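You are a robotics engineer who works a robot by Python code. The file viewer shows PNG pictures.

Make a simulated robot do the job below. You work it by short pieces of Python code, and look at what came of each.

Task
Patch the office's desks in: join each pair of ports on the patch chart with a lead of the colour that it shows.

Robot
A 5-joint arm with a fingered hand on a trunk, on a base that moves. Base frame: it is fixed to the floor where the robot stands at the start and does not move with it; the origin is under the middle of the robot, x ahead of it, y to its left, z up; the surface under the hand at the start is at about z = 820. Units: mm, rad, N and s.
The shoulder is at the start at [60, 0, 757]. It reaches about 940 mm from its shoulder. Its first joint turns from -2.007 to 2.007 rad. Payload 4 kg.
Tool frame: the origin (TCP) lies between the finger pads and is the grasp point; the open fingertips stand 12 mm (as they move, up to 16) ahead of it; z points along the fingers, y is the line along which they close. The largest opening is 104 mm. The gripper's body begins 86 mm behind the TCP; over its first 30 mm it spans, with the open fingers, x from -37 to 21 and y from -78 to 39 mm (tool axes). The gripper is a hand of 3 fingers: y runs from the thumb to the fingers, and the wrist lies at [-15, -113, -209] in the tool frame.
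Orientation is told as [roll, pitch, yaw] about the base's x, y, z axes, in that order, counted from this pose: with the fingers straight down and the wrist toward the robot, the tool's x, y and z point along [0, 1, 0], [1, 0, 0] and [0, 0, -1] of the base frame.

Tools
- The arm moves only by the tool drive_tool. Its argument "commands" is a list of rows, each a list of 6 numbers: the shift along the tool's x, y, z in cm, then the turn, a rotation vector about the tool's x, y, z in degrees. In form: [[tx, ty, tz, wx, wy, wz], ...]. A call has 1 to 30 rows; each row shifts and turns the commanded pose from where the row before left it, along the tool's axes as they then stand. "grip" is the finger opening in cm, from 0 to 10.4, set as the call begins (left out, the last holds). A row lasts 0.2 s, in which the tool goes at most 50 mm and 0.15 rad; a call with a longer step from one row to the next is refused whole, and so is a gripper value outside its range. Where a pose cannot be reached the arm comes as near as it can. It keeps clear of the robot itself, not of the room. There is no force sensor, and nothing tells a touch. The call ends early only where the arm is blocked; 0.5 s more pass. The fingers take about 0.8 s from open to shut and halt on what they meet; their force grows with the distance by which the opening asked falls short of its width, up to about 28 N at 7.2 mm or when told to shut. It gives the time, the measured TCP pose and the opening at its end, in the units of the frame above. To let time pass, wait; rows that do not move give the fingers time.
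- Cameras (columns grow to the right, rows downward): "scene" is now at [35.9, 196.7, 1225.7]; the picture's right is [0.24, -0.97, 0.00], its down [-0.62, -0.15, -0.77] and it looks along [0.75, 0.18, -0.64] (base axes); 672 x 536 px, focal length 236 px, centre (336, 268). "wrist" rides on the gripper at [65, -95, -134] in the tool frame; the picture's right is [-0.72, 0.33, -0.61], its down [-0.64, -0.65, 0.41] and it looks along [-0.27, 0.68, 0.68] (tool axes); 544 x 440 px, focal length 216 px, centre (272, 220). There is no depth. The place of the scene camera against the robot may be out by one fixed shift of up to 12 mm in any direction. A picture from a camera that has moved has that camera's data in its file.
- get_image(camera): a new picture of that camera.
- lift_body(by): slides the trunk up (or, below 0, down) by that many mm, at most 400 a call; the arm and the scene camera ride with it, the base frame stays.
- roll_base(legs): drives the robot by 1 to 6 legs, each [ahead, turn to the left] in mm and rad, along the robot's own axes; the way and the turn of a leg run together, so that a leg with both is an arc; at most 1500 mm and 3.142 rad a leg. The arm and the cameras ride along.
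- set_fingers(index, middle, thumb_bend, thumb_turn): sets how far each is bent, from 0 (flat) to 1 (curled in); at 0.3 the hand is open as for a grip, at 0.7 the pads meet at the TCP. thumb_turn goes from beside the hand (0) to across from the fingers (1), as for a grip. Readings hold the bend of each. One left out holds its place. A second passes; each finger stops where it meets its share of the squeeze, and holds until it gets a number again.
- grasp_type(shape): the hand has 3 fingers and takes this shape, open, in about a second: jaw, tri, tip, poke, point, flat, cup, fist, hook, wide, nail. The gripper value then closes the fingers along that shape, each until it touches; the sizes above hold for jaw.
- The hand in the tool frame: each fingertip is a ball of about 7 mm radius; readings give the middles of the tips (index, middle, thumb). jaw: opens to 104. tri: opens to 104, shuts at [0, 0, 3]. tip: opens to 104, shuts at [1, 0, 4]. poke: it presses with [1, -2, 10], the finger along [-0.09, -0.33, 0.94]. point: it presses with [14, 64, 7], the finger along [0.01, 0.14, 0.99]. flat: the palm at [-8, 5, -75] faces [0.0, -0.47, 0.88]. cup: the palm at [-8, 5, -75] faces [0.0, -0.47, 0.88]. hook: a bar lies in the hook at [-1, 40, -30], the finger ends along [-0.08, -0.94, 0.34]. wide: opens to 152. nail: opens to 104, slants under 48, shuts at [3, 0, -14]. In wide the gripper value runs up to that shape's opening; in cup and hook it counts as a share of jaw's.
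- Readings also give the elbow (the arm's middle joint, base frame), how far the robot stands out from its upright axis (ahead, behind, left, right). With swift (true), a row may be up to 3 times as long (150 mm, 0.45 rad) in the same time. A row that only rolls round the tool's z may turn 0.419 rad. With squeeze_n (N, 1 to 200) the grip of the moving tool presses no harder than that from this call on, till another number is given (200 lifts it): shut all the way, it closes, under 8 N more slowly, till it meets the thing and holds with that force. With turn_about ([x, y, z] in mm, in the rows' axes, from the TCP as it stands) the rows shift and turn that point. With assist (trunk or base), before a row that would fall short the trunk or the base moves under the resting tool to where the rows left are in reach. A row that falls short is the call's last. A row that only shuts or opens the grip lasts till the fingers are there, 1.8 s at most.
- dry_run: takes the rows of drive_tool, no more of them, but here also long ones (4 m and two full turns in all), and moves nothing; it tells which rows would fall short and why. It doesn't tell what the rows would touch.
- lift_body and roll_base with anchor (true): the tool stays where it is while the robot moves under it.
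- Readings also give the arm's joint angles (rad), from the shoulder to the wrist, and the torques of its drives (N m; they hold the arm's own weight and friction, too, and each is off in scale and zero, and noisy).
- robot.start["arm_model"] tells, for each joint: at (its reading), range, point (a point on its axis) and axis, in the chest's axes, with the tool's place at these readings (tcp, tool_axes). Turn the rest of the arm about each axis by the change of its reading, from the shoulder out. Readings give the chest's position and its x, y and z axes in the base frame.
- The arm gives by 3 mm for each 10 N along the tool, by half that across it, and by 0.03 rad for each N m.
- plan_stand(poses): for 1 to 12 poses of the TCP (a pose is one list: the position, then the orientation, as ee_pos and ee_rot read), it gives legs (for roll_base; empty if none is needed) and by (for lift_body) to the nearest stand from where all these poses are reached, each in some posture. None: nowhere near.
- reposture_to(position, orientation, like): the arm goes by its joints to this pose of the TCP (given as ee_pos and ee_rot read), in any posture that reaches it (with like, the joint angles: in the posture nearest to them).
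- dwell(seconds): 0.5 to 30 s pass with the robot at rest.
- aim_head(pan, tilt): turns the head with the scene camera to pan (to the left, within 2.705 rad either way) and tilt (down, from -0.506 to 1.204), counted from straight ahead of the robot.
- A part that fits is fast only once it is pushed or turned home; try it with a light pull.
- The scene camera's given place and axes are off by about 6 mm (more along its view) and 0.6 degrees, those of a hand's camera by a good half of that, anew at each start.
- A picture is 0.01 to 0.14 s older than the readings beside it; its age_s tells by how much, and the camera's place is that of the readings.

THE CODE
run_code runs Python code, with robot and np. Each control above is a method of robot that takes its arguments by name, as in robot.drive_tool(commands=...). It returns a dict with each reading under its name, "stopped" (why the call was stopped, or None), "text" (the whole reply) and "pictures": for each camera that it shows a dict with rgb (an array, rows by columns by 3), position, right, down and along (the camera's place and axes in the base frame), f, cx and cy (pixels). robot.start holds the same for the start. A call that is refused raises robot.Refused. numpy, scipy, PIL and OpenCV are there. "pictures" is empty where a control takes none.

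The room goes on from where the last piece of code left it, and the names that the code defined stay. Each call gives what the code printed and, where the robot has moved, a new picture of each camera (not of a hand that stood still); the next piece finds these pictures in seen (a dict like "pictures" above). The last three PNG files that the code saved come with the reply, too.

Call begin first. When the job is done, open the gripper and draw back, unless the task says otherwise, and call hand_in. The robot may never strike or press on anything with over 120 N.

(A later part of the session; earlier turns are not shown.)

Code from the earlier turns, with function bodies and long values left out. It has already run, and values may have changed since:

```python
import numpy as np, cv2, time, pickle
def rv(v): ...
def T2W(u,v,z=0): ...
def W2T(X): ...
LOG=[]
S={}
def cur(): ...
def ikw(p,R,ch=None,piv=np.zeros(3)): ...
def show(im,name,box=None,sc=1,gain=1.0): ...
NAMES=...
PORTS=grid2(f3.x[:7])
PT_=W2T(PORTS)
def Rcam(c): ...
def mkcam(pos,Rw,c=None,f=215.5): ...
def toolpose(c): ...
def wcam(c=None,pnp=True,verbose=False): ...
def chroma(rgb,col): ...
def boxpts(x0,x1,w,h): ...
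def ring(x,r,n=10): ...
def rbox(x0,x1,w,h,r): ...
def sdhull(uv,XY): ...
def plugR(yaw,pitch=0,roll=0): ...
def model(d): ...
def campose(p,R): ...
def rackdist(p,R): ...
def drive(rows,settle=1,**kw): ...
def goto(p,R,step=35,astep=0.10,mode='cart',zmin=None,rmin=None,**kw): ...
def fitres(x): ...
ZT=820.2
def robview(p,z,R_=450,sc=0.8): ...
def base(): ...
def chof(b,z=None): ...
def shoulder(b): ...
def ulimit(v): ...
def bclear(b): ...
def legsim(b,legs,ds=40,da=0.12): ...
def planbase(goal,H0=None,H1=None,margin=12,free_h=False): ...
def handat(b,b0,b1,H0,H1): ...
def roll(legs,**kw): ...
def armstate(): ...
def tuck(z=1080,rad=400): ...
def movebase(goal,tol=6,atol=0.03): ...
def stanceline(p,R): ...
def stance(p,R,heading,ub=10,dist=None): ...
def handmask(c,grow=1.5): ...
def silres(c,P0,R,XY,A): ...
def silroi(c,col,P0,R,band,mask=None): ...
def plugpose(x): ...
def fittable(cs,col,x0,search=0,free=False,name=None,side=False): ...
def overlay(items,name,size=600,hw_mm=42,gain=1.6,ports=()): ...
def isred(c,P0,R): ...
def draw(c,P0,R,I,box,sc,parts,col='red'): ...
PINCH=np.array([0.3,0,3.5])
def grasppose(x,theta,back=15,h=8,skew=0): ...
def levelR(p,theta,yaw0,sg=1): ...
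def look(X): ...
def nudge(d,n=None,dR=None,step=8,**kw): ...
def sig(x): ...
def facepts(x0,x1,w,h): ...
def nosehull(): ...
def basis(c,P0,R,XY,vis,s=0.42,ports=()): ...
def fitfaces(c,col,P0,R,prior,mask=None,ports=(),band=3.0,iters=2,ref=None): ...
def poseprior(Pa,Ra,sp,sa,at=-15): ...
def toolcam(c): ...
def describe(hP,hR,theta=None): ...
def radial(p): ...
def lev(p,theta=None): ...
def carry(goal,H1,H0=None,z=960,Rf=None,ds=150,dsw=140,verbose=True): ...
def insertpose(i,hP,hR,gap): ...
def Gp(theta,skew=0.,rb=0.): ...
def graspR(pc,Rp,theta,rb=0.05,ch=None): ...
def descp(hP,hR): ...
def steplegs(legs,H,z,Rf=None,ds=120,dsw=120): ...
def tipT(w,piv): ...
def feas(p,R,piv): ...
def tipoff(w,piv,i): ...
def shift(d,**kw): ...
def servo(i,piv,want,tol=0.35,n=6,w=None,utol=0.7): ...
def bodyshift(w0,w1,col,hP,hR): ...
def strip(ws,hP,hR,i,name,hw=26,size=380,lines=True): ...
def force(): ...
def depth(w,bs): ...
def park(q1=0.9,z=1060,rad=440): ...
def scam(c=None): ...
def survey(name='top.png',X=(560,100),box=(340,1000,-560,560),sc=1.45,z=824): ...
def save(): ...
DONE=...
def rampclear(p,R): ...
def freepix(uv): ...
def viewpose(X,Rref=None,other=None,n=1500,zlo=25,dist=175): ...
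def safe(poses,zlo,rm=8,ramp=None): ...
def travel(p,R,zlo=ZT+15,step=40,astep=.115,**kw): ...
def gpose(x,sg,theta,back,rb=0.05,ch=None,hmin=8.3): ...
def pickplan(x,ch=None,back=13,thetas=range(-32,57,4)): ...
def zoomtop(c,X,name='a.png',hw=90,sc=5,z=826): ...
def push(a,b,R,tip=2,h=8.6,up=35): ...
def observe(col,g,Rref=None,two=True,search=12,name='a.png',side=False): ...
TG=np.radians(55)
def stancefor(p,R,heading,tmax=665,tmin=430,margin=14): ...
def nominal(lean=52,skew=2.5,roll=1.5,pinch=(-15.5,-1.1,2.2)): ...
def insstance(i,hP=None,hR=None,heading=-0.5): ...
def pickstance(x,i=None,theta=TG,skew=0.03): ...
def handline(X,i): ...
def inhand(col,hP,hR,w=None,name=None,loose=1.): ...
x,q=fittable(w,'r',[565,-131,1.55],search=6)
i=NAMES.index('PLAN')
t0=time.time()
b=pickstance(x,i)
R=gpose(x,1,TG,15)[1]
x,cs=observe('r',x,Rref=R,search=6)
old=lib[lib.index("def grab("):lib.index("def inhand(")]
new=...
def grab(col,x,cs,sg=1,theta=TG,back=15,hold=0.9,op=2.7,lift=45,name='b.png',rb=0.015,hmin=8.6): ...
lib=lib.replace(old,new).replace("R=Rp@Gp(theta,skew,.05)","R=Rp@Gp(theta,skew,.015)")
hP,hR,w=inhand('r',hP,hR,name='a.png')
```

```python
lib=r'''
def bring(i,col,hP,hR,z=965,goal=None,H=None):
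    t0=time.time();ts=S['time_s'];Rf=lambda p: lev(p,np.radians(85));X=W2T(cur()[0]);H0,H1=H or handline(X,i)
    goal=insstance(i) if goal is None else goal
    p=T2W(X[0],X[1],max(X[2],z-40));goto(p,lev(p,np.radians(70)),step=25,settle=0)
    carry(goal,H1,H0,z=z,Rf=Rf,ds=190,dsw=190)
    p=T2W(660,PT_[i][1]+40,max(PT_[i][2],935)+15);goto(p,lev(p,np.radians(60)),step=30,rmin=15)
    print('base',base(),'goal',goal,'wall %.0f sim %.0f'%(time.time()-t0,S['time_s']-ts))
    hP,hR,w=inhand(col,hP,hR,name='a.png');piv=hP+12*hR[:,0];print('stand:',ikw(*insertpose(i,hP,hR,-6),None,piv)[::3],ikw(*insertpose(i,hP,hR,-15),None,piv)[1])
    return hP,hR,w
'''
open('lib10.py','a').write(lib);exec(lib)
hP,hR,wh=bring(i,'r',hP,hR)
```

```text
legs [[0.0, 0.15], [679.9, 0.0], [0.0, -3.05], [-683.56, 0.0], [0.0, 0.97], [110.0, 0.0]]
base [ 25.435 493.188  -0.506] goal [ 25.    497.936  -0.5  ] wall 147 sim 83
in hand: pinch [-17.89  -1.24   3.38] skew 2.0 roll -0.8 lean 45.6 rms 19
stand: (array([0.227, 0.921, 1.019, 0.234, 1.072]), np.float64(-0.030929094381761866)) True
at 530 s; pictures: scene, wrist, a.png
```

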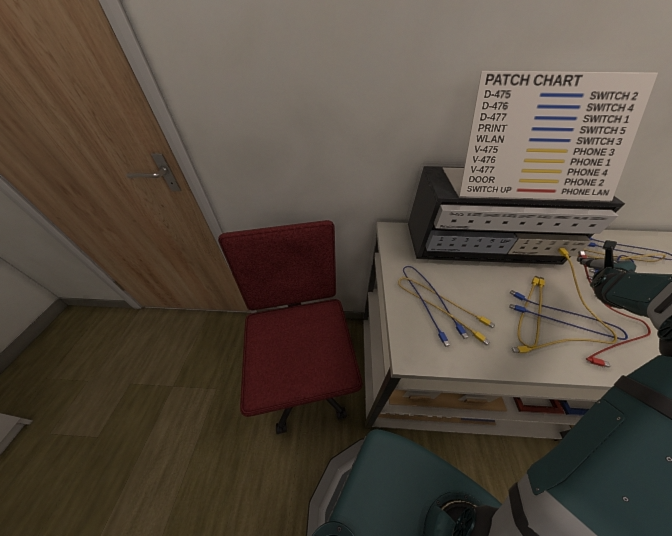

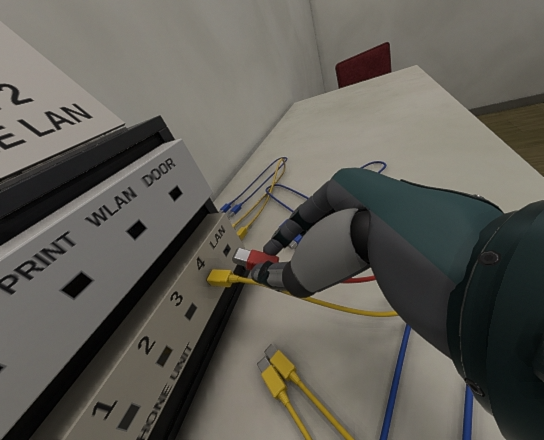

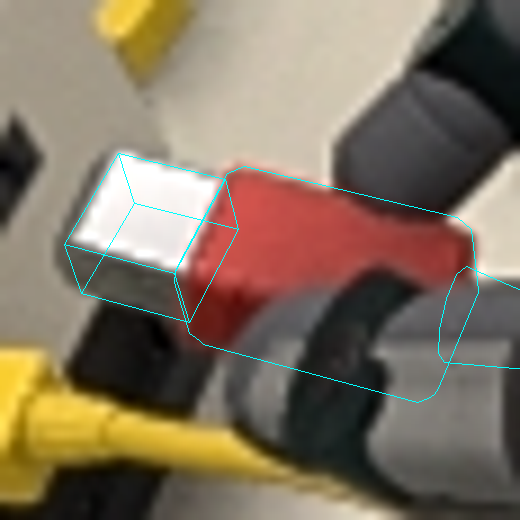

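```python
lib=r'''
def force():
    lever=shoulder(base())[1]-W2T(cur()[0])[1];return -S['joint torques'][0]/lever*1000
I={}
def lineup(i,col,hP,hR,gap=60,name='a.png',dz=6):
    for k in range(2):
        piv=hP+12*hR[:,0];p,R,err=feas(*insertpose(i,hP,hR,gap),piv)
        R=feas(*insertpose(i,hP,hR,0),piv)[1];p=PORTS[i]+T2W(-gap,0,dz)-R@piv;p,R,_=feas(p,R,piv)
        goto(p,R,step=20,rmin=10);hP,hR,w=inhand(col,hP,hR,name=name)
    piv=hP+12*hR[:,0];q,ok,_,err=ikw(*insertpose(i,hP,hR,-6),None,piv);print('stand err %.3f'%err,q,ikw(*insertpose(i,hP,hR,-18),None,piv)[1])
    I.update(i=i,col=col,hP=hP,hR=hR,piv=piv,wref=w,err=err);return hP,hR
def enter(off=(0,0),name='b.png',upto=4.5):
    i,col,hP,hR,piv=[I[k] for k in('i','col','hP','hR','piv')];off=np.array(off,float)
    if tipoff(wcam(),piv,i)[0]<-20:
        p,R,_=feas(*insertpose(i,hP,hR,16),piv);R=feas(*insertpose(i,hP,hR,0),piv)[1];p,R,_=feas(PORTS[i]+T2W(-16,0,0)-R@piv,R,piv);goto(p,R,step=12)
        w=servo(i,piv,[-8,*off],tol=.8,n=2,utol=2);bs=bodyshift(I['wref'],w,col,hP,hR);print('since the fit',bs)
    w0=servo(i,piv,[-3,*off]);I['w0']=w0;ws=[w0];F0=force();print('start',tipoff(w0,piv,i),'F %.1f'%F0,'ports',w0['np']);ok=False;dep=[-3]
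    for g in np.arange(-1,upto+3,1.5):
        w=servo(i,piv,[g,*off],n=2 if g<0 else 1,w=ws[-1],tol=.4,utol=.6);ws.append(w);bs=bodyshift(w0,w,col,hP,hR);t=tipoff(w,piv,i);d=t[0]-bs[0]/1.05;dep.append(d)
        print(' ',t,bs,'depth %.1f F %.1f'%(d,force()))
        if d>upto-.7: ok=True;break
        if abs(bs[1])>2.2 or bs[0]>1.6 or (force()>6.5 and d<2.8): break
    if name: strip(ws[-4:],hP,hR,i,name,lines=False,hw=20,size=400)
    I['w']=w;I['off']=off;return ok
def home(name='b.png'):
    i,col,hP,hR,piv,w0,off=[I[k] for k in('i','col','hP','hR','piv','w0','off')];w=I['w'];dep=[];done=False
    for k in range(14):
        t=tipoff(w,piv,i);e=np.r_[0,off]-t;e[1:]=np.clip(e[1:]*0.3,-.4,.4);e[0]=2.5
        shift(e,**(dict(grip=0) if k==1 else {}));w=wcam();bs=bodyshift(w0,w,col,hP,hR);t=tipoff(w,piv,i);d=t[0]-bs[0]/1.05;dep.append(d);F=force()
        print(' ',t,bs,'depth %.1f F %.1f'%(d,F))
        if d>11 and F>16.5 and len(dep)>1 and d-dep[-2]<0.5: done=True;break
        if F>24 or abs(bs[1])>3.5 or bs[0]>5: break
    I['w']=w;overlay([(w,PORTS[i],plugR(0))],name,size=450,hw_mm=26,gain=1.8);return done
def letgo(name='b.png',op=2.4):
    i,col,hP,hR,piv,w0=[I[k] for k in('i','col','hP','hR','piv','w0')]
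    for k in range(14):
        F=force()
        if F<-2.5: break
        shift([-np.clip((F+4)*.2,.7,3),0,0])
    wp=wcam();print('pulled with %.1f N'%-force(),tipoff(wp,piv,i));shift([.8,0,0]);drive([[0]*6]*2,grip=op);w1=wcam()
    nudge(T2W(-8,0,22),step=8);nudge(T2W(-40,-5,35),step=20);w2=wcam()
    P,R,q,cv=fitfaces(w2,col,PORTS[i],plugR(0),poseprior(PORTS[i],plugR(0),[3,.15,.15],[.01,.01,.01]));print('gap to the panel %.1f'%(PT_[i][0]-W2T(P)[0]))
    overlay([(w,PORTS[i],plugR(0)) for w in(wp,w1,w2)],name,size=400,hw_mm=30,gain=1.8);DONE[NAMES[i]]=col
'''
open('lib11.py','w').write(lib);exec(lib)
hP,hR=lineup(i,'r',hP,hR)
print(enter())
```

```text
in hand: pinch [-18.14  -1.14   3.54] skew 2.1 roll -0.1 lean 43.4 rms 18
in hand: pinch [-17.6   -1.14   4.23] skew 2.3 roll 0.7 lean 39.2 rms 15
stand err -0.083 [0.228 0.954 0.918 0.36  0.991] True
since the fit [ 0.059 -0.826  1.782]
start [-2.959 -0.154 -0.408] F -0.5 ports 4
  [-1.096 -0.229  0.013] [ 0.016  0.049 -0.189] depth -1.1 F -0.3
  [-0.302 -0.205 -0.387] [0.402 0.007 0.168] depth -0.7 F 0.9
  [ 2.524  1.12  -0.2  ] [ 3.269  0.011 -0.263] depth -0.6 F 0.2
False
at 543 s; pictures: scene, wrist, a.png, b.png
```

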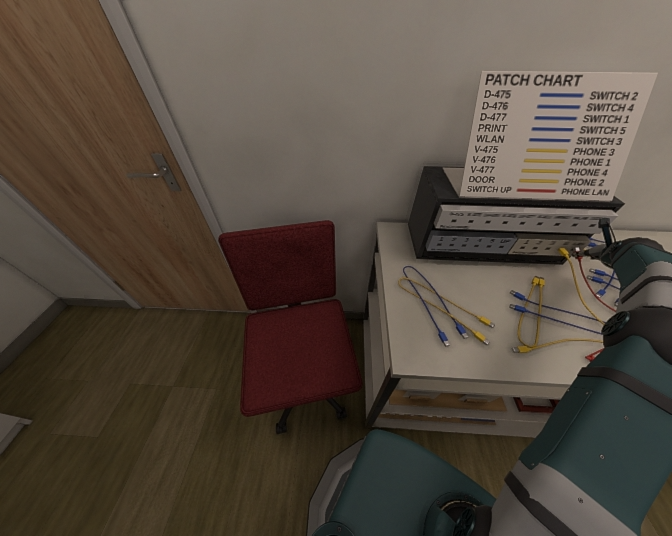

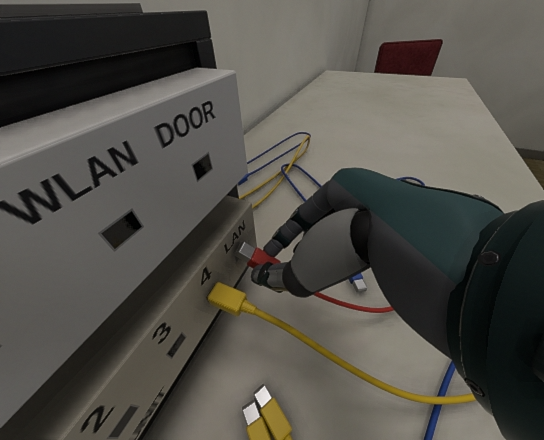

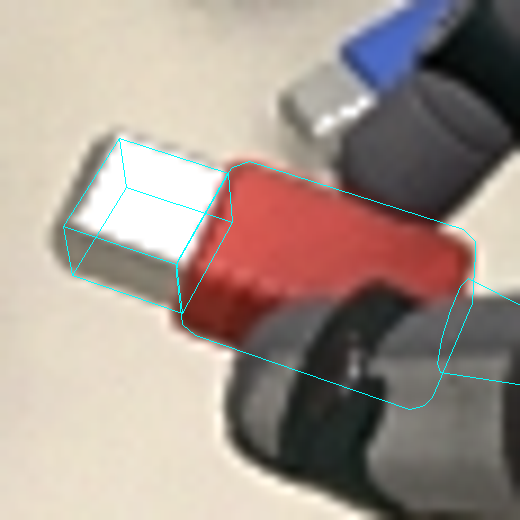

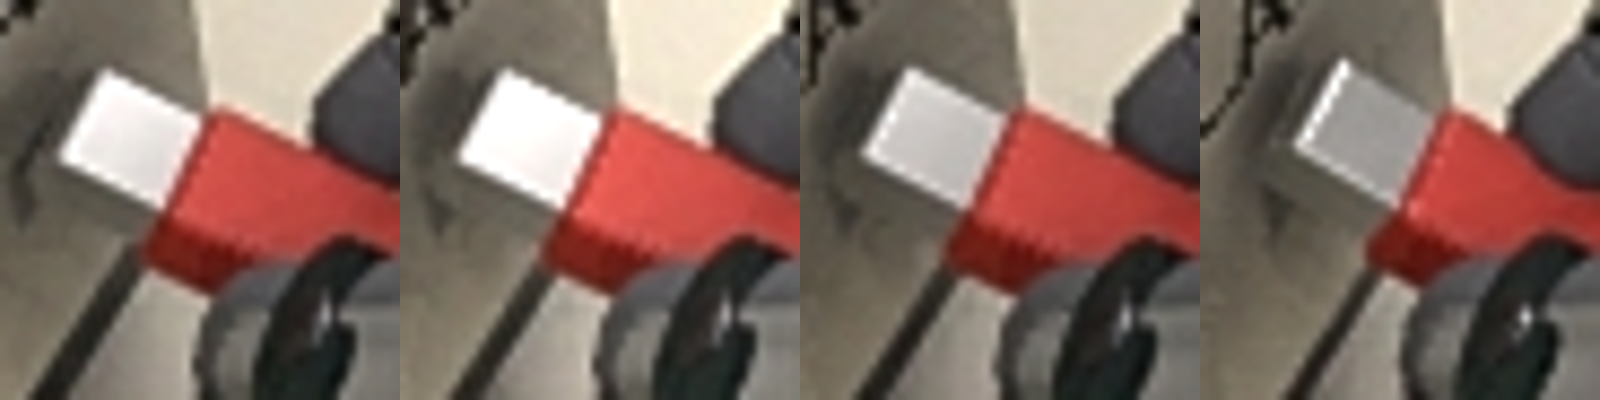

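```python
shift([-8,0,0]);w=wcam(pnp=False)
P,R,q,cv=fitfaces(toolcam(w),'r',hP,hR,poseprior(hP,hR,[3,1,3],[.3,.3,.2]),iters=4);print(descp(P,R),q,S['opening'],S['fingertips'])
p=T2W(660,-60,975);goto(p,lev(p,np.radians(40)),step=20)
p=T2W(620,200,930);goto(p,lev(p,np.radians(35)),step=30)
p=T2W(650,250,860);goto(p,lev(p,np.radians(30)),step=20)
w2=wcam(pnp=False)
overlay([(toolcam(c),P,R) for c in(w,w2)],'a.png',hw_mm=30,size=500)
```

```text
pinch [-16.63   0.3    3.4 ] skew 9.1 roll 1.4 lean 46.9 25.188638919898466 8.4 [[0.7, 10.2, 4.6], [-8.8, -2.8, -47.7], [0.1, -14.2, 2.7]]
at 550 s; pictures: scene, wrist, a.png
```

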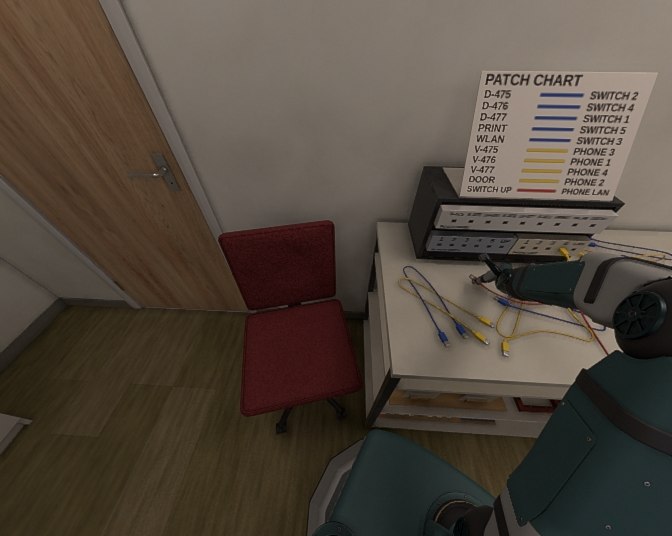

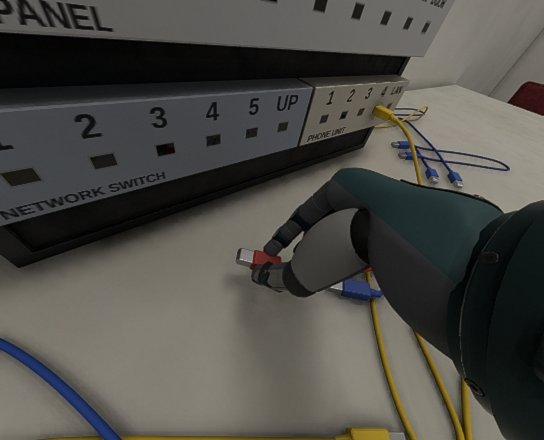

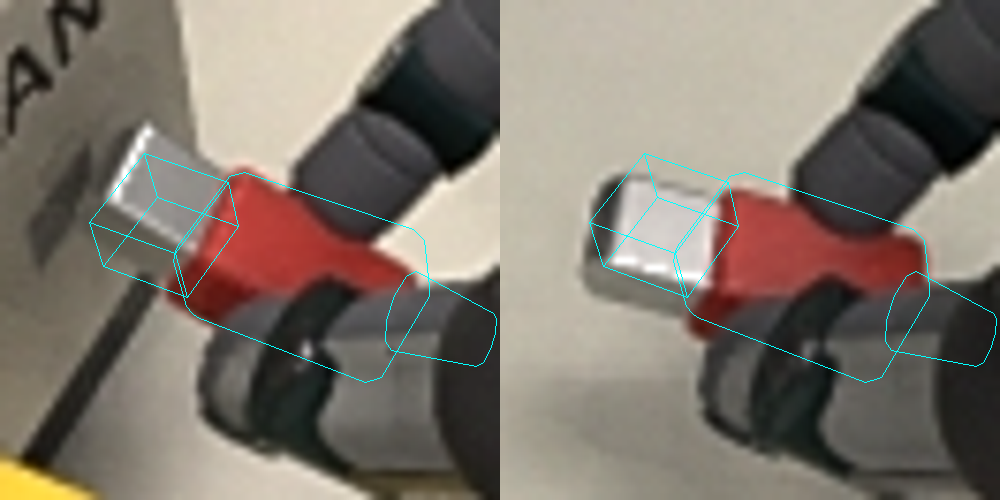

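```python
w=wcam();nudge([0,0,ZT+16-w['tp'][2]],step=8);drive([[0]*6]*2,grip=2.8);nudge([0,0,30],step=15)
w=wcam();zoomtop(w,(640,240),'b.png',hw=90,sc=3)
x,cs=observe('r',[662,262,0.7],search=15)
```

```text
plug [653.9 257.2] yaw 57.4 lift 0.4 pitch 0.3 roll -3.3 rms 0.08
at 558 s; pictures: scene, wrist, b.png, a.png
```

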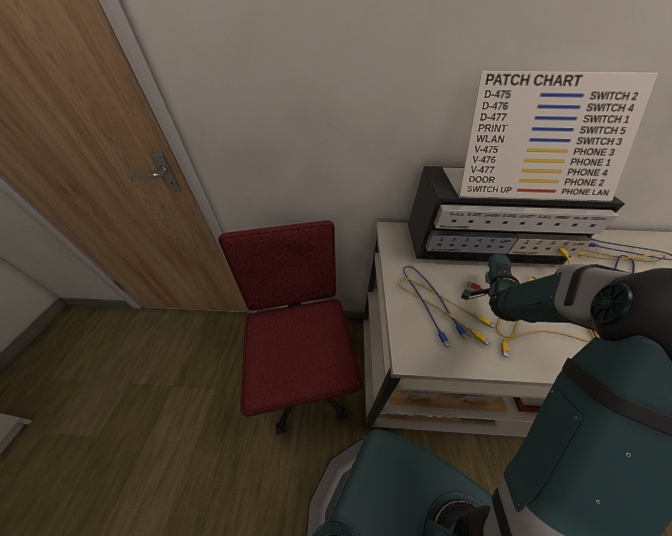

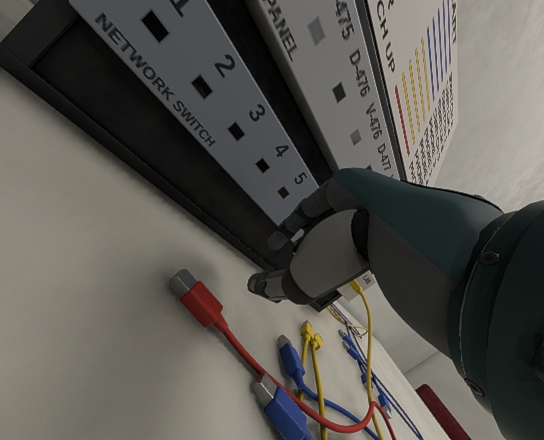

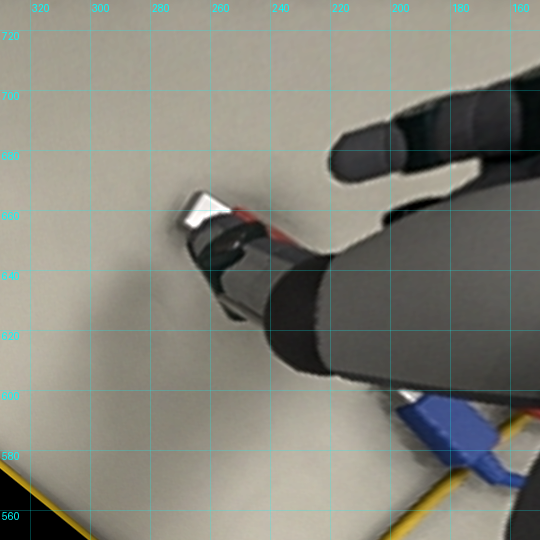

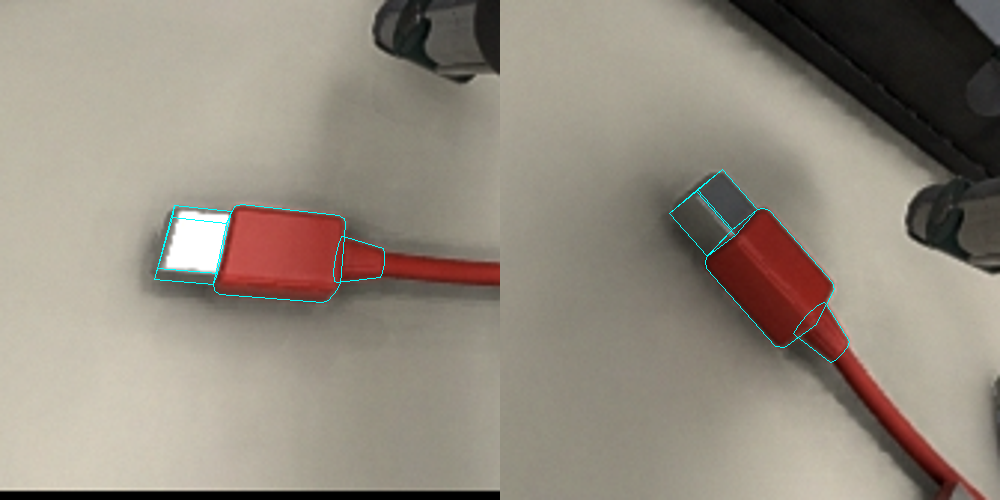

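```python
lib=open('lib10.py').read()
old=lib[lib.index("def grab("):lib.index("def inhand(")]
new=r'''def grab(col,x,cs,sg=1,theta=TG,back=15,sq=10,op=2.7,lift=45,name='b.png',rb=0.0,hmin=7.6,press=0.55):
    drive([[0]*6],grip=op,squeeze_n=200,settle=0)
    gp,R,sk=gpose(x,sg,theta,back,rb,hmin=hmin);print('skew %.1f'%np.degrees(sk),'q',ikw(gp,R)[0])
    travel(gp+[0,0,28],R);w=wcam();t6=S['joint torques'][5];nudge(gp+[0,0,7]-w['tp'],step=8);w=wcam();t6=min(t6,S['joint torques'][5])
    x,q=fittable(cs+[w],col,x,free=len(cs)>1);gp,R,sk=gpose(x,sg,theta,back,rb,hmin=hmin)
    nudge(gp+[0,0,1.5]-w['tp'],step=4);w=wcam()
    for k in range(5):
        e=gp-w['tp'];t=S['joint torques'][5]-t6
        if t>press+.35: e=np.array([0,0,.6])
        elif t>press-.25 or (np.abs(e[:2]).max()<1.2 and abs(e[2])<0.5): break
        nudge(e*.8,step=4);w=wcam()
    P0,Rp=plugpose(x);hP=w['tR'].T@(P0-w['tp']);hR=w['tR'].T@Rp
    print('before closing:',descp(hP,hR),'wrist',round(S['joint torques'][5]-t6,2))
    drive([[0]*6]*2,grip=1.35);nudge([0,0,3],step=3,settle=0);drive([[0]*6]*2,grip=0,squeeze_n=sq);w1=wcam(pnp=False)
    if S['opening']>17: raise RuntimeError('did not close %s'%S['opening'])
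    nudge([0,0,lift],step=10);w2=wcam(pnp=False);print('opening',S['opening'],S['fingertips'][::2])
    if name: overlay([(toolcam(c),hP,hR) for c in(w,w1,w2)],name,size=420,hw_mm=30)
    I['gw']=[w,w1,w2];return hP,hR
'''
lib=lib.replace(old,new);open('lib10.py','w').write(lib);exec(lib)
b=pickstance(x);print(b);tuck();print(movebase(b))
R=gpose(x,1,TG,15)[1];x,cs=observe('r',x,Rref=R,search=6,name=None)
hP,hR=grab('r',x,cs,sq=8,name=None,lift=70)
def jiggle(n=2):
    ws=[]
    for k in range(n):
        for d in([-30,-50,20],[30,50,-20])*3: nudge(T2W(*d),step=20,settle=0)
        drive([]);ws.append(wcam(pnp=False));print(S['time_s'],S['opening'],S['fingertips'][::2],bodyshift(I['gw'][2],ws[-1],'r',hP,hR))
    return ws
print(S['time_s']);ws=jiggle(3)
show(np.vstack([overlay([(toolcam(c),hP,hR) for c in l],None,size=420,hw_mm=28) for l in(I['gw'],ws)]),'a.png')
```

```text
[10.    93.28  -1.336]
[10.813 94.141 -1.337]
plug [654.  257.4] yaw 57.1 lift 0.2 pitch -0.1 roll -3.3 rms 0.08
skew 1.8 q [-1.601  0.645  1.987 -0.624  1.123]
before closing: pinch [-15.79  -0.34   3.15] skew 1.8 roll -0.4 lean 54.9 wrist 0.48
opening 15.3 [[0.0, 14.1, 2.3], [1.0, -13.0, 3.2]]
588.9
596.7 15.3 [[0.0, 14.1, 2.3], [1.0, -13.0, 3.2]] [-0.086 -0.304  0.652]
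604.8 15.3 [[0.0, 14.1, 2.3], [1.0, -13.0, 3.2]] [-0.209 -0.511  1.081]
612.5 15.3 [[0.0, 14.1, 2.3], [1.0, -13.0, 3.2]] [-0.357 -0.794  1.84 ]
at 613 s; pictures: scene, wrist, a.png
```

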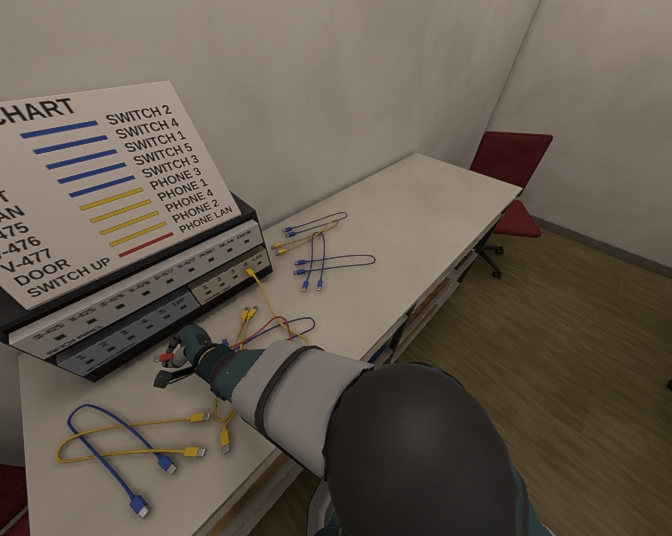

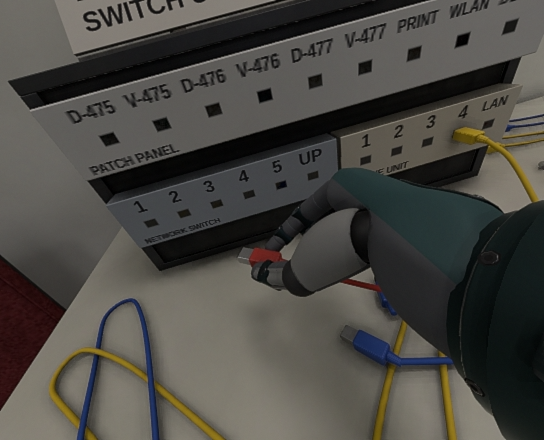

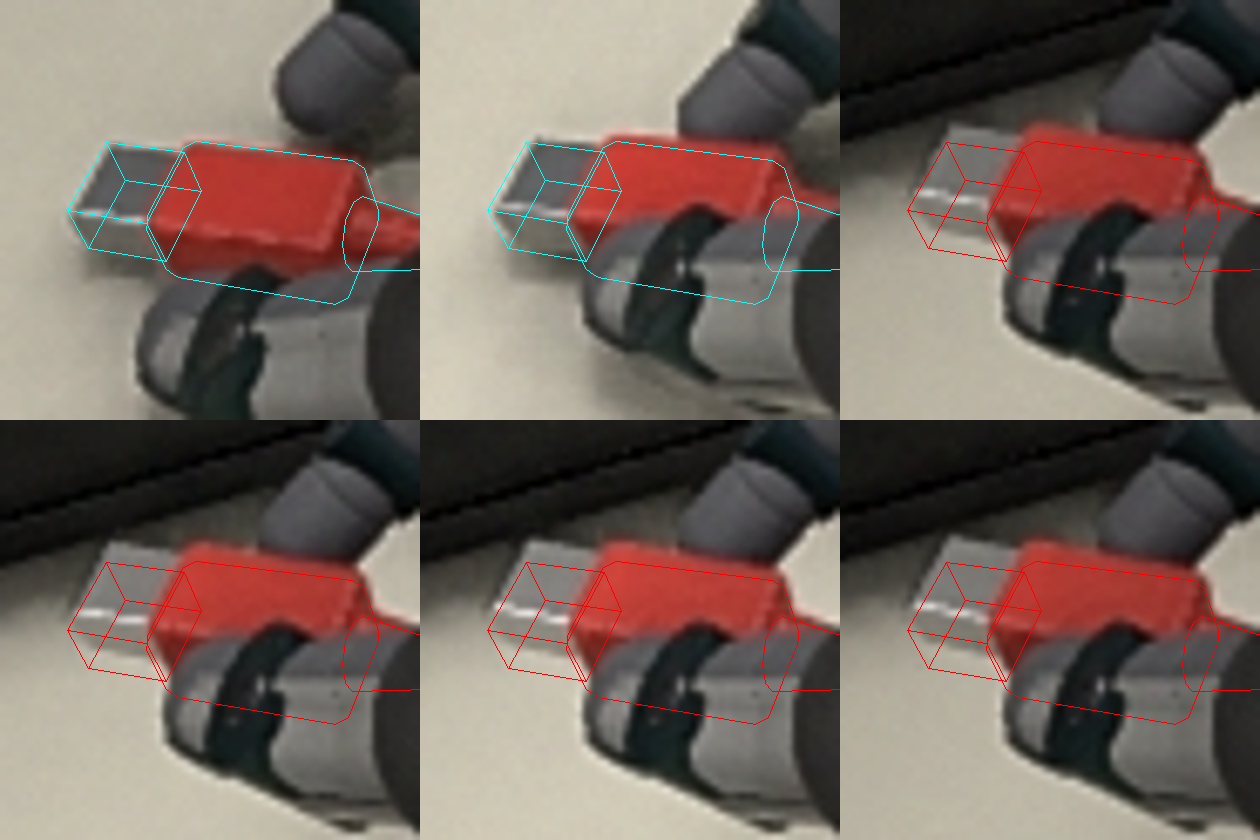

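```python
p=T2W(620,220,950);goto(p,lev(p,np.radians(100)),zmin=860,rmin=10)
w_=wcam(pnp=False);print(S['time_s'],bodyshift(I['gw'][2],w_,'r',hP,hR))
ws2=jiggle(3)
show(overlay([(toolcam(c),hP,hR) for c in [w_]+ws2],None,size=420,hw_mm=28),'a.png')
```

```text
Traceback (most recent call last):
  File "code55", line 2, in <module>
    p=T2W(620,220,950);goto(p,lev(p,np.radians(100)),zmin=860,rmin=10)
                       ~~~~^^^^^^^^^^^^^^^^^^^^^^^^^^^^^^^^^^^^^^^^^^^
ValueError: too low (np.float64(843.8892397931069), 10)
at 613 s; pictures: none, as the robot has not moved
```

```python
p=T2W(620,220,975);goto(p,lev(p,np.radians(95)),zmin=860,rmin=10)
w_=wcam(pnp=False);print(S['time_s'],bodyshift(I['gw'][2],w_,'r',hP,hR))
ws2=jiggle(3)
show(overlay([(toolcam(c),hP,hR) for c in [w_]+ws2],None,size=420,hw_mm=28),'a.png')
```

```text
614.5 [ 0.145  0.023 -0.038]
622.5 15.3 [[0.0, 14.1, 2.3], [1.0, -13.0, 3.2]] [ 0.059  0.355 -1.171]
630.1 15.3 [[0.0, 14.1, 2.3], [1.2, -12.5, 2.9]] [ 0.04   0.398 -1.288]
638.1 15.3 [[0.0, 14.1, 2.3], [1.2, -12.5, 2.9]] [ 0.09  -0.548  0.847]
at 638 s; pictures: scene, wrist, a.png
```

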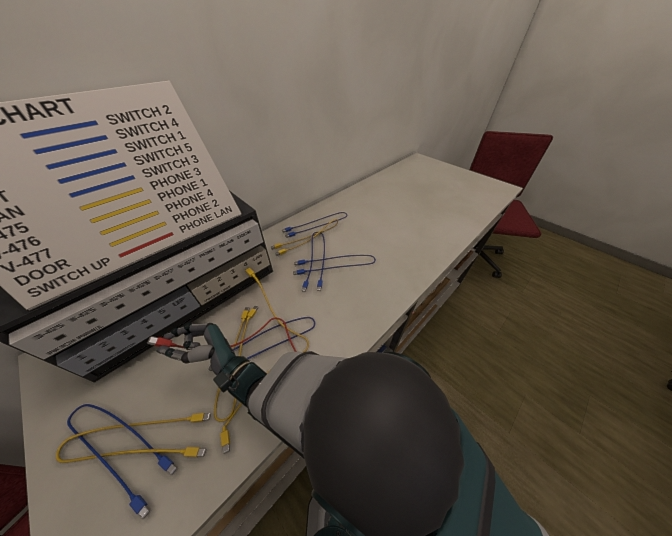

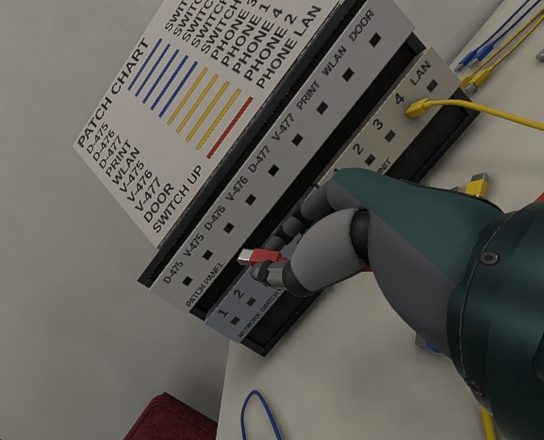

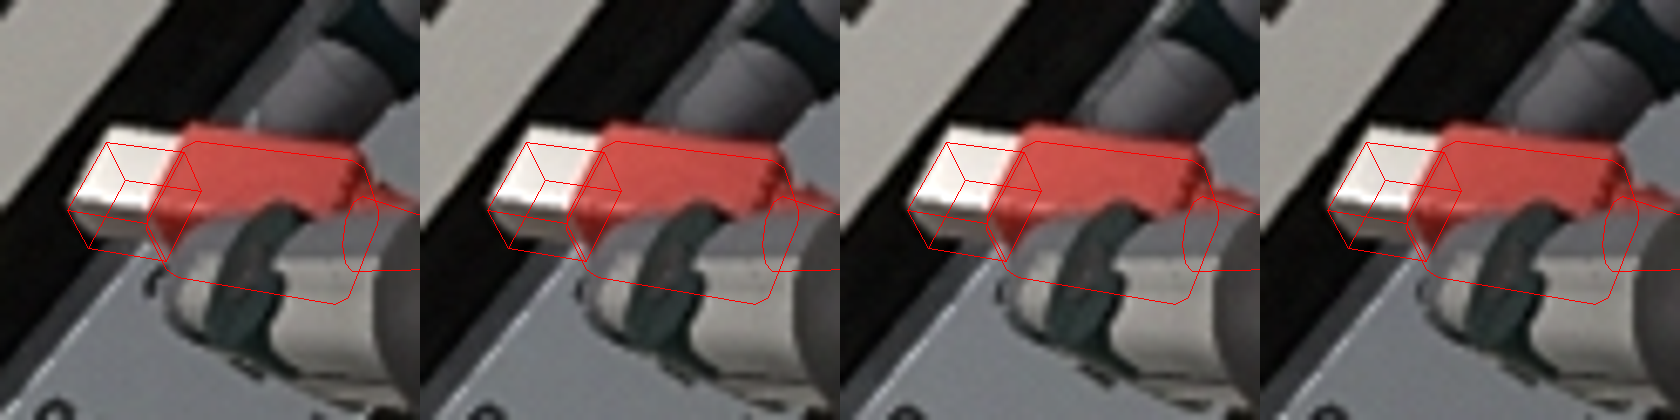

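```python
lib=open('lib10.py').read()
old=lib[lib.index("def inhand("):lib.index("def bring(")]
new=r'''def inhand(col,hP,hR,w=None,name=None,loose=1.):
    w=w or wcam(pnp=False);Pa,Ra=I['grasp'];t=np.array(S['fingertips']);ym=(t[0,1]+t[2,1])/2+0.55
    pin=Ra.T@(np.array([PINCH[0],ym,PINCH[2]])-Pa);Pa=Pa+Ra[:,1]*pin[1]
    sk=np.arctan2((Ra.T@[0,1,0])[0],-(Ra.T@[0,1,0])[1]);Rb=Ra@rv([0,0,0.6*(sk-0.02)]);Pa=Pa+15*(Rb[:,0]-Ra[:,0]);Ra=Rb
    pr=poseprior(Pa,Ra,np.array([1,.3,.4])*loose,np.array([.025,.09,.014])*loose)
    P,R,q,cv=fitfaces(toolcam(w),col,hP,hR,pr,iters=3)
    print('in hand:',descp(P,R),'rms %.0f'%q,'| prior',descp(Pa,Ra))
    if name: overlay([(toolcam(w),P,R)],name,size=520,hw_mm=26)
    return P,R,w
'''
lib=lib.replace(old,new).replace("I['gw']=[w,w1,w2];return","I['gw']=[w,w1,w2];I['grasp']=(hP,hR);return").replace("sq=10,op","sq=8,op").replace("Rf=lambda p: lev(p,np.radians(85))","Rf=lambda p: lev(p,np.radians(90))").replace("z=965,goal=None","z=975,goal=None").replace("def nominal(lean=52,skew=2.5,roll=1.5,pinch=(-15.5,-1.1,2.2))","def nominal(lean=52,skew=1.,roll=0,pinch=(-15.5,-0.5,2.5))")
open('lib10.py','w').write(lib);exec(lib)
lib=open('lib7.py').read().replace("zmin=z-60,rmin=25","zmin=z-115,rmin=25");open('lib7.py','w').write(lib);exec(lib)
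I['grasp']=(hP,hR)
i=NAMES.index('SUP')
hP,hR,wh=bring(i,'r',hP,hR)
hP,hR=lineup(i,'r',hP,hR,name='b.png')
```

```text
legs [[-50.0, 0.0], [0.0, -0.14], [-647.0, 0.0], [0.0, 0.98], [110.0, 0.0]]
base [ 32.    734.611  -0.492] goal [ 35.    733.736  -0.5  ] wall 72 sim 36
in hand: pinch [-17.83   1.79   3.53] skew 1.3 roll 2.2 lean 46.0 rms 27 | prior pinch [-15.78   1.5    3.15] skew 1.4 roll -0.4 lean 54.9
stand: (array([0.258, 0.919, 1.043, 0.169, 1.041]), np.float64(-0.0458760067838978)) True
in hand: pinch [-17.7    1.49   3.42] skew 0.7 roll -0.2 lean 46.0 rms 18 | prior pinch [-15.78   1.5    3.15] skew 1.4 roll -0.4 lean 54.9
in hand: pinch [-17.67   1.49   3.52] skew 0.4 roll -0.3 lean 45.2 rms 17 | prior pinch [-15.78   1.5    3.15] skew 1.4 roll -0.4 lean 54.9
stand err -0.046 [0.258 0.932 0.999 0.242 1.067] True
at 676 s; pictures: scene, wrist, a.png, b.png
```

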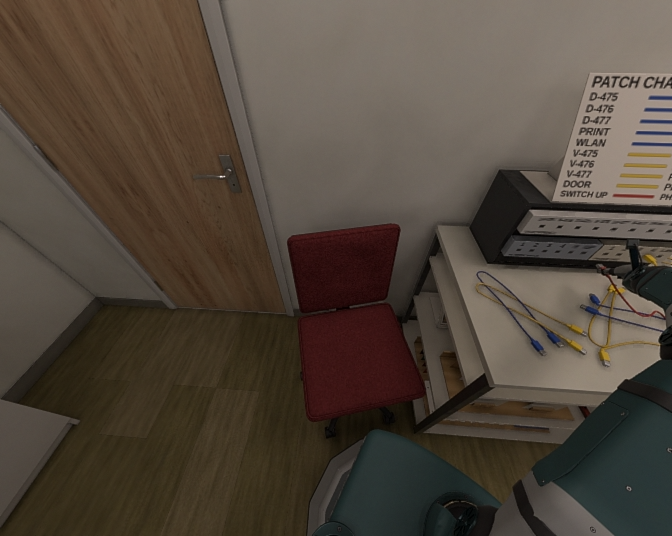

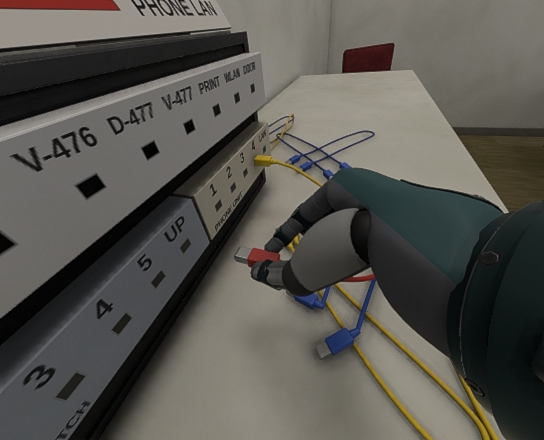

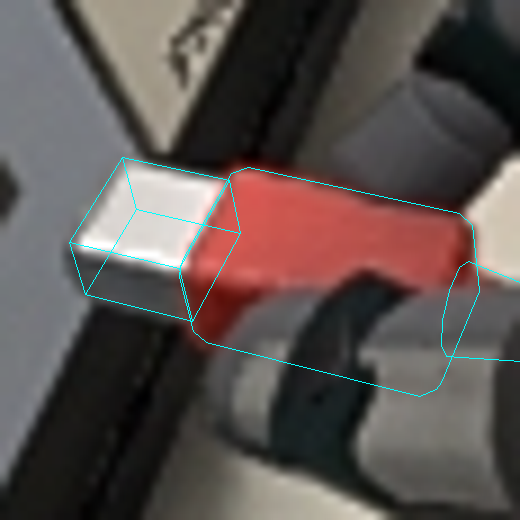

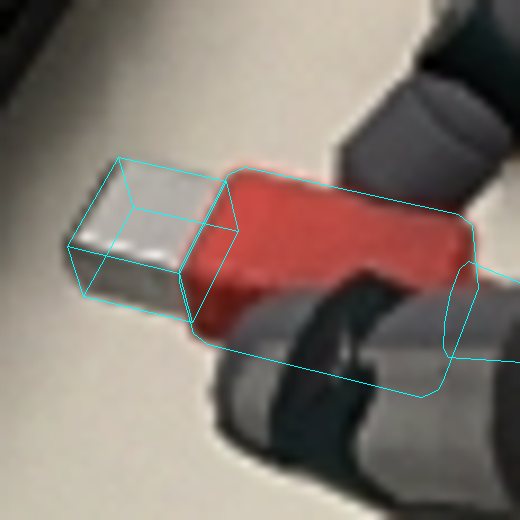

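```python
lib=r'''
def adjust(i,hP,hR,tol=0.012):
    piv=hP+12*hR[:,0];pose=insertpose(i,hP,hR,-6);deep=insertpose(i,hP,hR,-20);b0=base();best=None
    for d0 in(0,-15,-30,-60,15,30,-100):
        for a in np.arange(-.9,1.21,.15):
            for d1 in(0,-15,-30,-45,-60,-90,15,30,60,100):
                legs=[l for l in((d0,0),(0,a),(d1,0)) if abs(l[0])>0 or abs(l[1])>1e-6];cost=sum(abs(d)/100+abs(x)*2+.3 for d,x in legs)
                if best and cost>best[0]: continue
                B=legsim(b0,legs);ch=chof(B[-1]);q,ok,_,err=ikw(*pose,ch,piv);cost+=max(0,abs(err)-tol)*120
                if not ok or (best and cost>best[0]): continue
                q,ok,_,_=ikw(*deep,ch,piv)
                if not ok or q[2]<.5 or abs(q[0])>1.7 or min(bclear(b) for b in B)<min(8,bclear(b0)): continue
                best=(cost,legs,err,q)
    print('adjust',best[1:])
    if best[1]:
        H=(630,PT_[i][1]+25);z=max(PT_[i][2]+20,965);steplegs(best[1],H,z,Rf=lambda p: lev(p,np.radians(70)),dsw=170)
'''
open('lib11.py','a').write(lib);exec(lib)
lib=open('lib10.py').read().replace("def nominal(lean=52,skew=1.,","def nominal(lean=45.5,skew=1.,");open('lib10.py','w').write(lib);exec(lib)
adjust(i,hP,hR)
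hP,hR=lineup(i,'r',hP,hR)
print(enter())
```

```text
adjust ([(0, np.float64(0.30000000000000016)), (30, 0)], np.float64(-0.013769186591759705), array([0.585, 0.896, 1.062, 0.213, 1.052]))
in hand: pinch [-17.86   1.61   3.54] skew 0.6 roll 0.0 lean 43.9 rms 17 | prior pinch [-15.78   1.5    3.15] skew 1.4 roll -0.4 lean 54.9
in hand: pinch [-17.83   1.63   3.51] skew 0.4 roll -0.2 lean 43.4 rms 17 | prior pinch [-15.78   1.5    3.15] skew 1.4 roll -0.4 lean 54.9
stand err -0.028 [0.596 0.86  1.115 0.218 1.027] True
since the fit [ 0.001 -1.161  2.75 ]
start [-2.777  0.104 -0.052] F -0.5 ports 13
  [-0.935  0.386  0.667] [ 0.038  0.077 -0.15 ] depth -1.0 F 0.2
  [-0.007 -0.515 -0.134] [ 0.043  0.032 -0.068] depth -0.0 F -0.4
  [ 1.714 -0.133  0.047] [ 0.741  0.129 -0.287] depth 1.0 F 1.7
  [3.157 0.224 0.233] [ 1.138  0.535 -0.991] depth 2.1 F 3.1
  [ 4.332  0.351 -0.143] [ 1.536  0.597 -1.664] depth 2.9 F 3.4
  [ 5.276 -0.436  0.278] [ 1.615  0.966 -2.625] depth 3.7 F 6.4
False
at 696 s; pictures: scene, wrist, a.png, b.png
```

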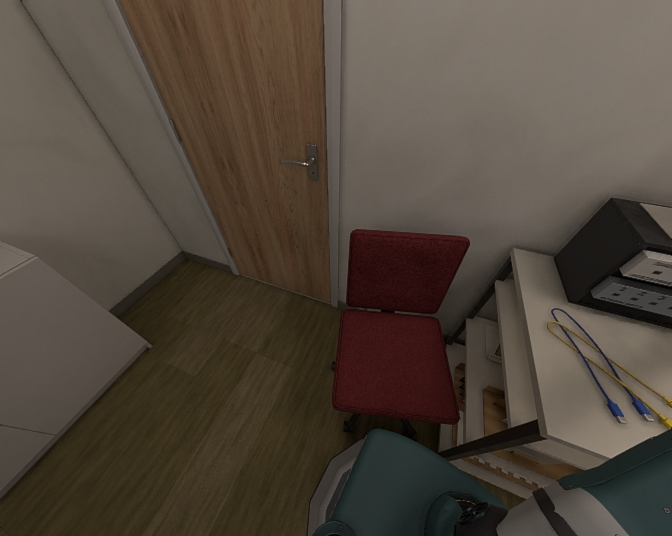

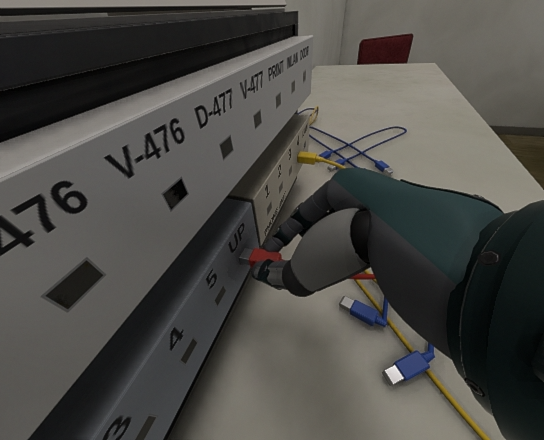

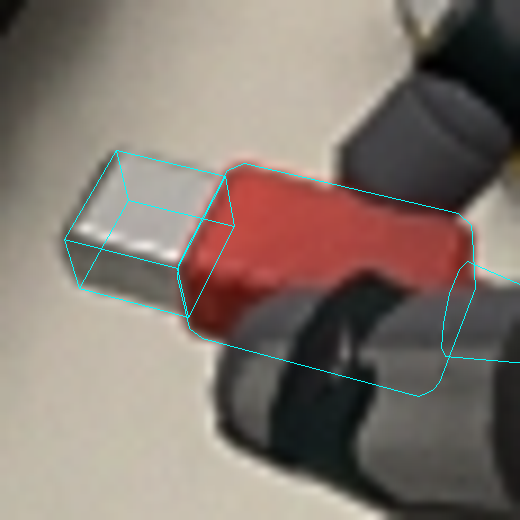

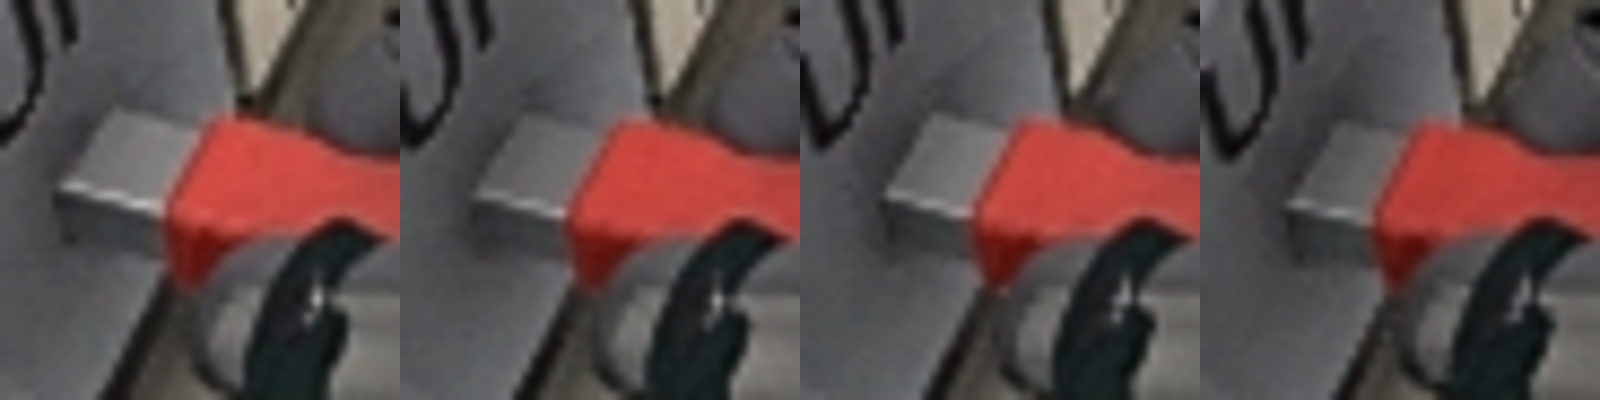

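```python
lib=open('lib11.py').read().replace("shift(e,**(dict(grip=0) if k==1 else {}))","shift(e,**(dict(grip=0,squeeze_n=(16,28)[k]) if k<2 else {}))")
lib=lib.replace("drive([[0]*6]*2,grip=op);w1","drive([[0]*6]*2,grip=op,squeeze_n=200);w1")
open('lib11.py','w').write(lib);exec(lib)
ok=home('a.png');print(ok)
if ok: letgo()
```

```text
Traceback (most recent call last):
  File "code59", line 5, in <module>
    ok=home('a.png');print(ok)
KeyError: 'i'
at 696 s; pictures: none, as the robot has not moved
```

```python
lib=open('lib11.py').read().replace("I={}\n","if 'I' not in globals(): I={}\n");open('lib11.py','w').write(lib);exec(lib)
w=wcam();piv=hP+12*hR[:,0]-1.54*hR[:,0]
I.update(i=i,col='r',hP=hP,hR=hR,piv=piv,w0=w,w=w,off=np.zeros(2))
ok=home('a.png');print(ok)
if ok: letgo()
```

```text
[ 6.61  -0.25  -0.265] [-0.053 -0.115 -1.87 ] depth 6.7 F 5.7
  [ 8.086 -0.211  0.15 ] [ 0.879  0.509 -5.161] depth 7.2 F 9.4
  [ 8.945 -0.492  0.769] [ 1.233  0.877 -6.041] depth 7.8 F 12.4
  [10.393 -0.59   0.96 ] [ 1.785  1.086 -5.9  ] depth 8.7 F 15.9
  [13.711  0.159  0.174] [ 0.96   0.211 -4.777] depth 12.8 F 14.2
  [14.174  0.274  0.445] [ 1.285  0.453 -5.265] depth 13.0 F 18.4
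True
pulled with 3.9 N [11.198  1.36  -1.7  ]
gap to the panel 0.2
at 707 s; pictures: scene, wrist, a.png, b.png
```

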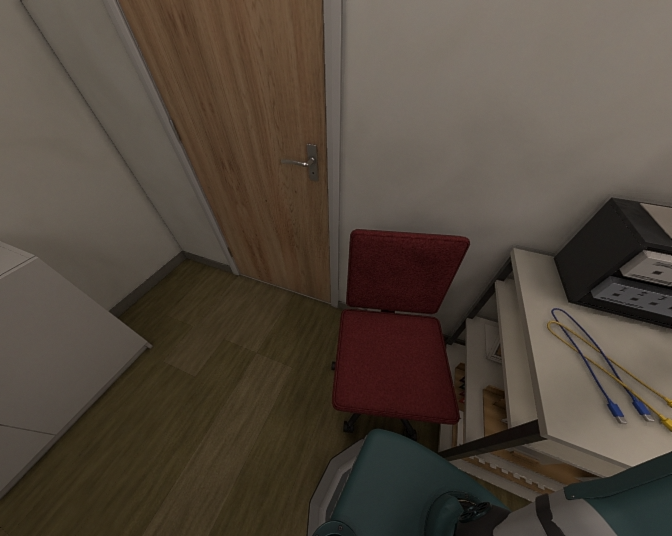

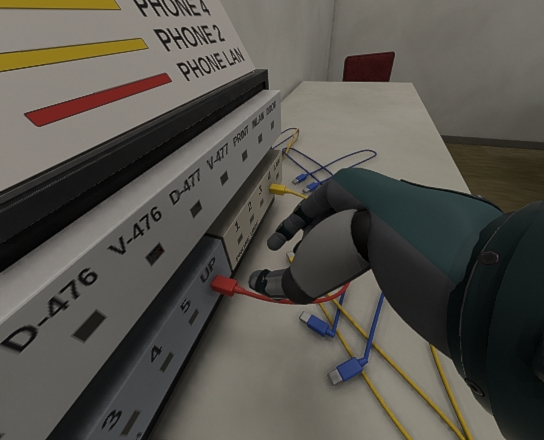

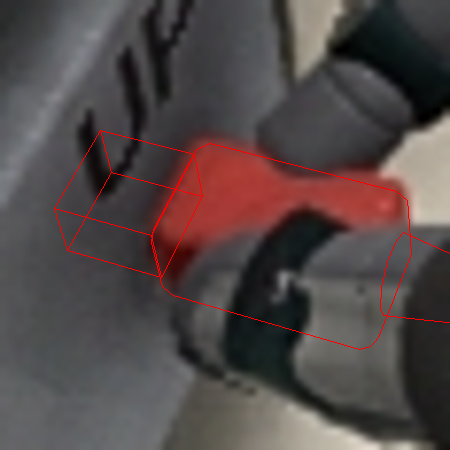

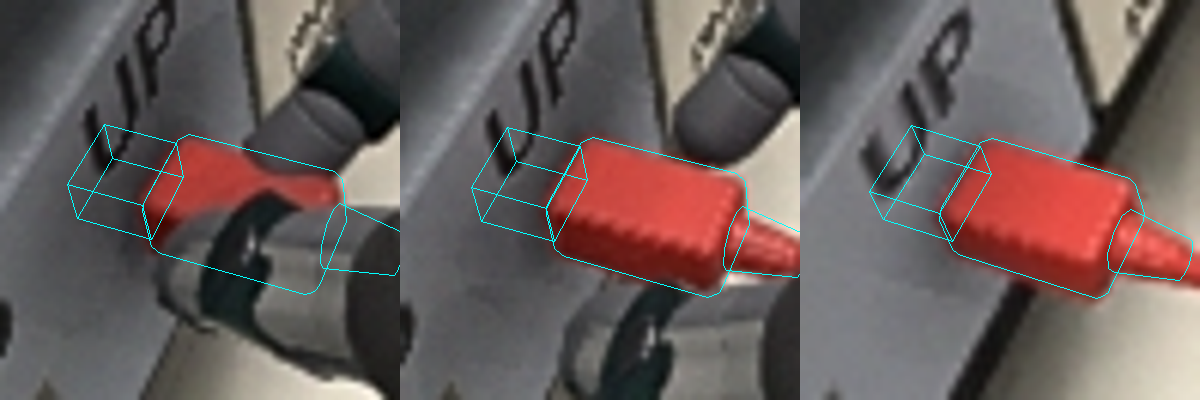

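```python
lib=open('lib11.py').read()
lib=lib.replace("print('since the fit',bs)","print('since the fit',bs);a=np.clip(np.radians(bs[2])*0.9,-.08,.08);pc=hP-15*hR[:,0];hR=hR@rv([0,-a,0]);hP=pc+15*hR[:,0];piv=hP+12*hR[:,0];I.update(hP=hP,hR=hR,piv=piv)\n        if abs(a)>.02: p,R,_=feas(*insertpose(i,hP,hR,8),piv);goto(p,R,step=6,astep=.03)")
lib=lib.replace("if abs(bs[1])>2.2 or bs[0]>1.6 or (force()>6.5 and d<2.8): break","if abs(bs[1])>2.2 or (bs[0]>1.3 and d-dep[-2]<0.35) or bs[0]>2.6 or (force()>6.5 and d<2.8): break").replace("upto=4.5","upto=4.0")
open('lib11.py','w').write(lib);exec(lib)
def overview(v=-20):
    tuck();movebase(np.array([-10,v,-0.9]));park(0.9);return survey()
c=overview()
```

```text
at 725 s; pictures: scene, wrist, top.png
```

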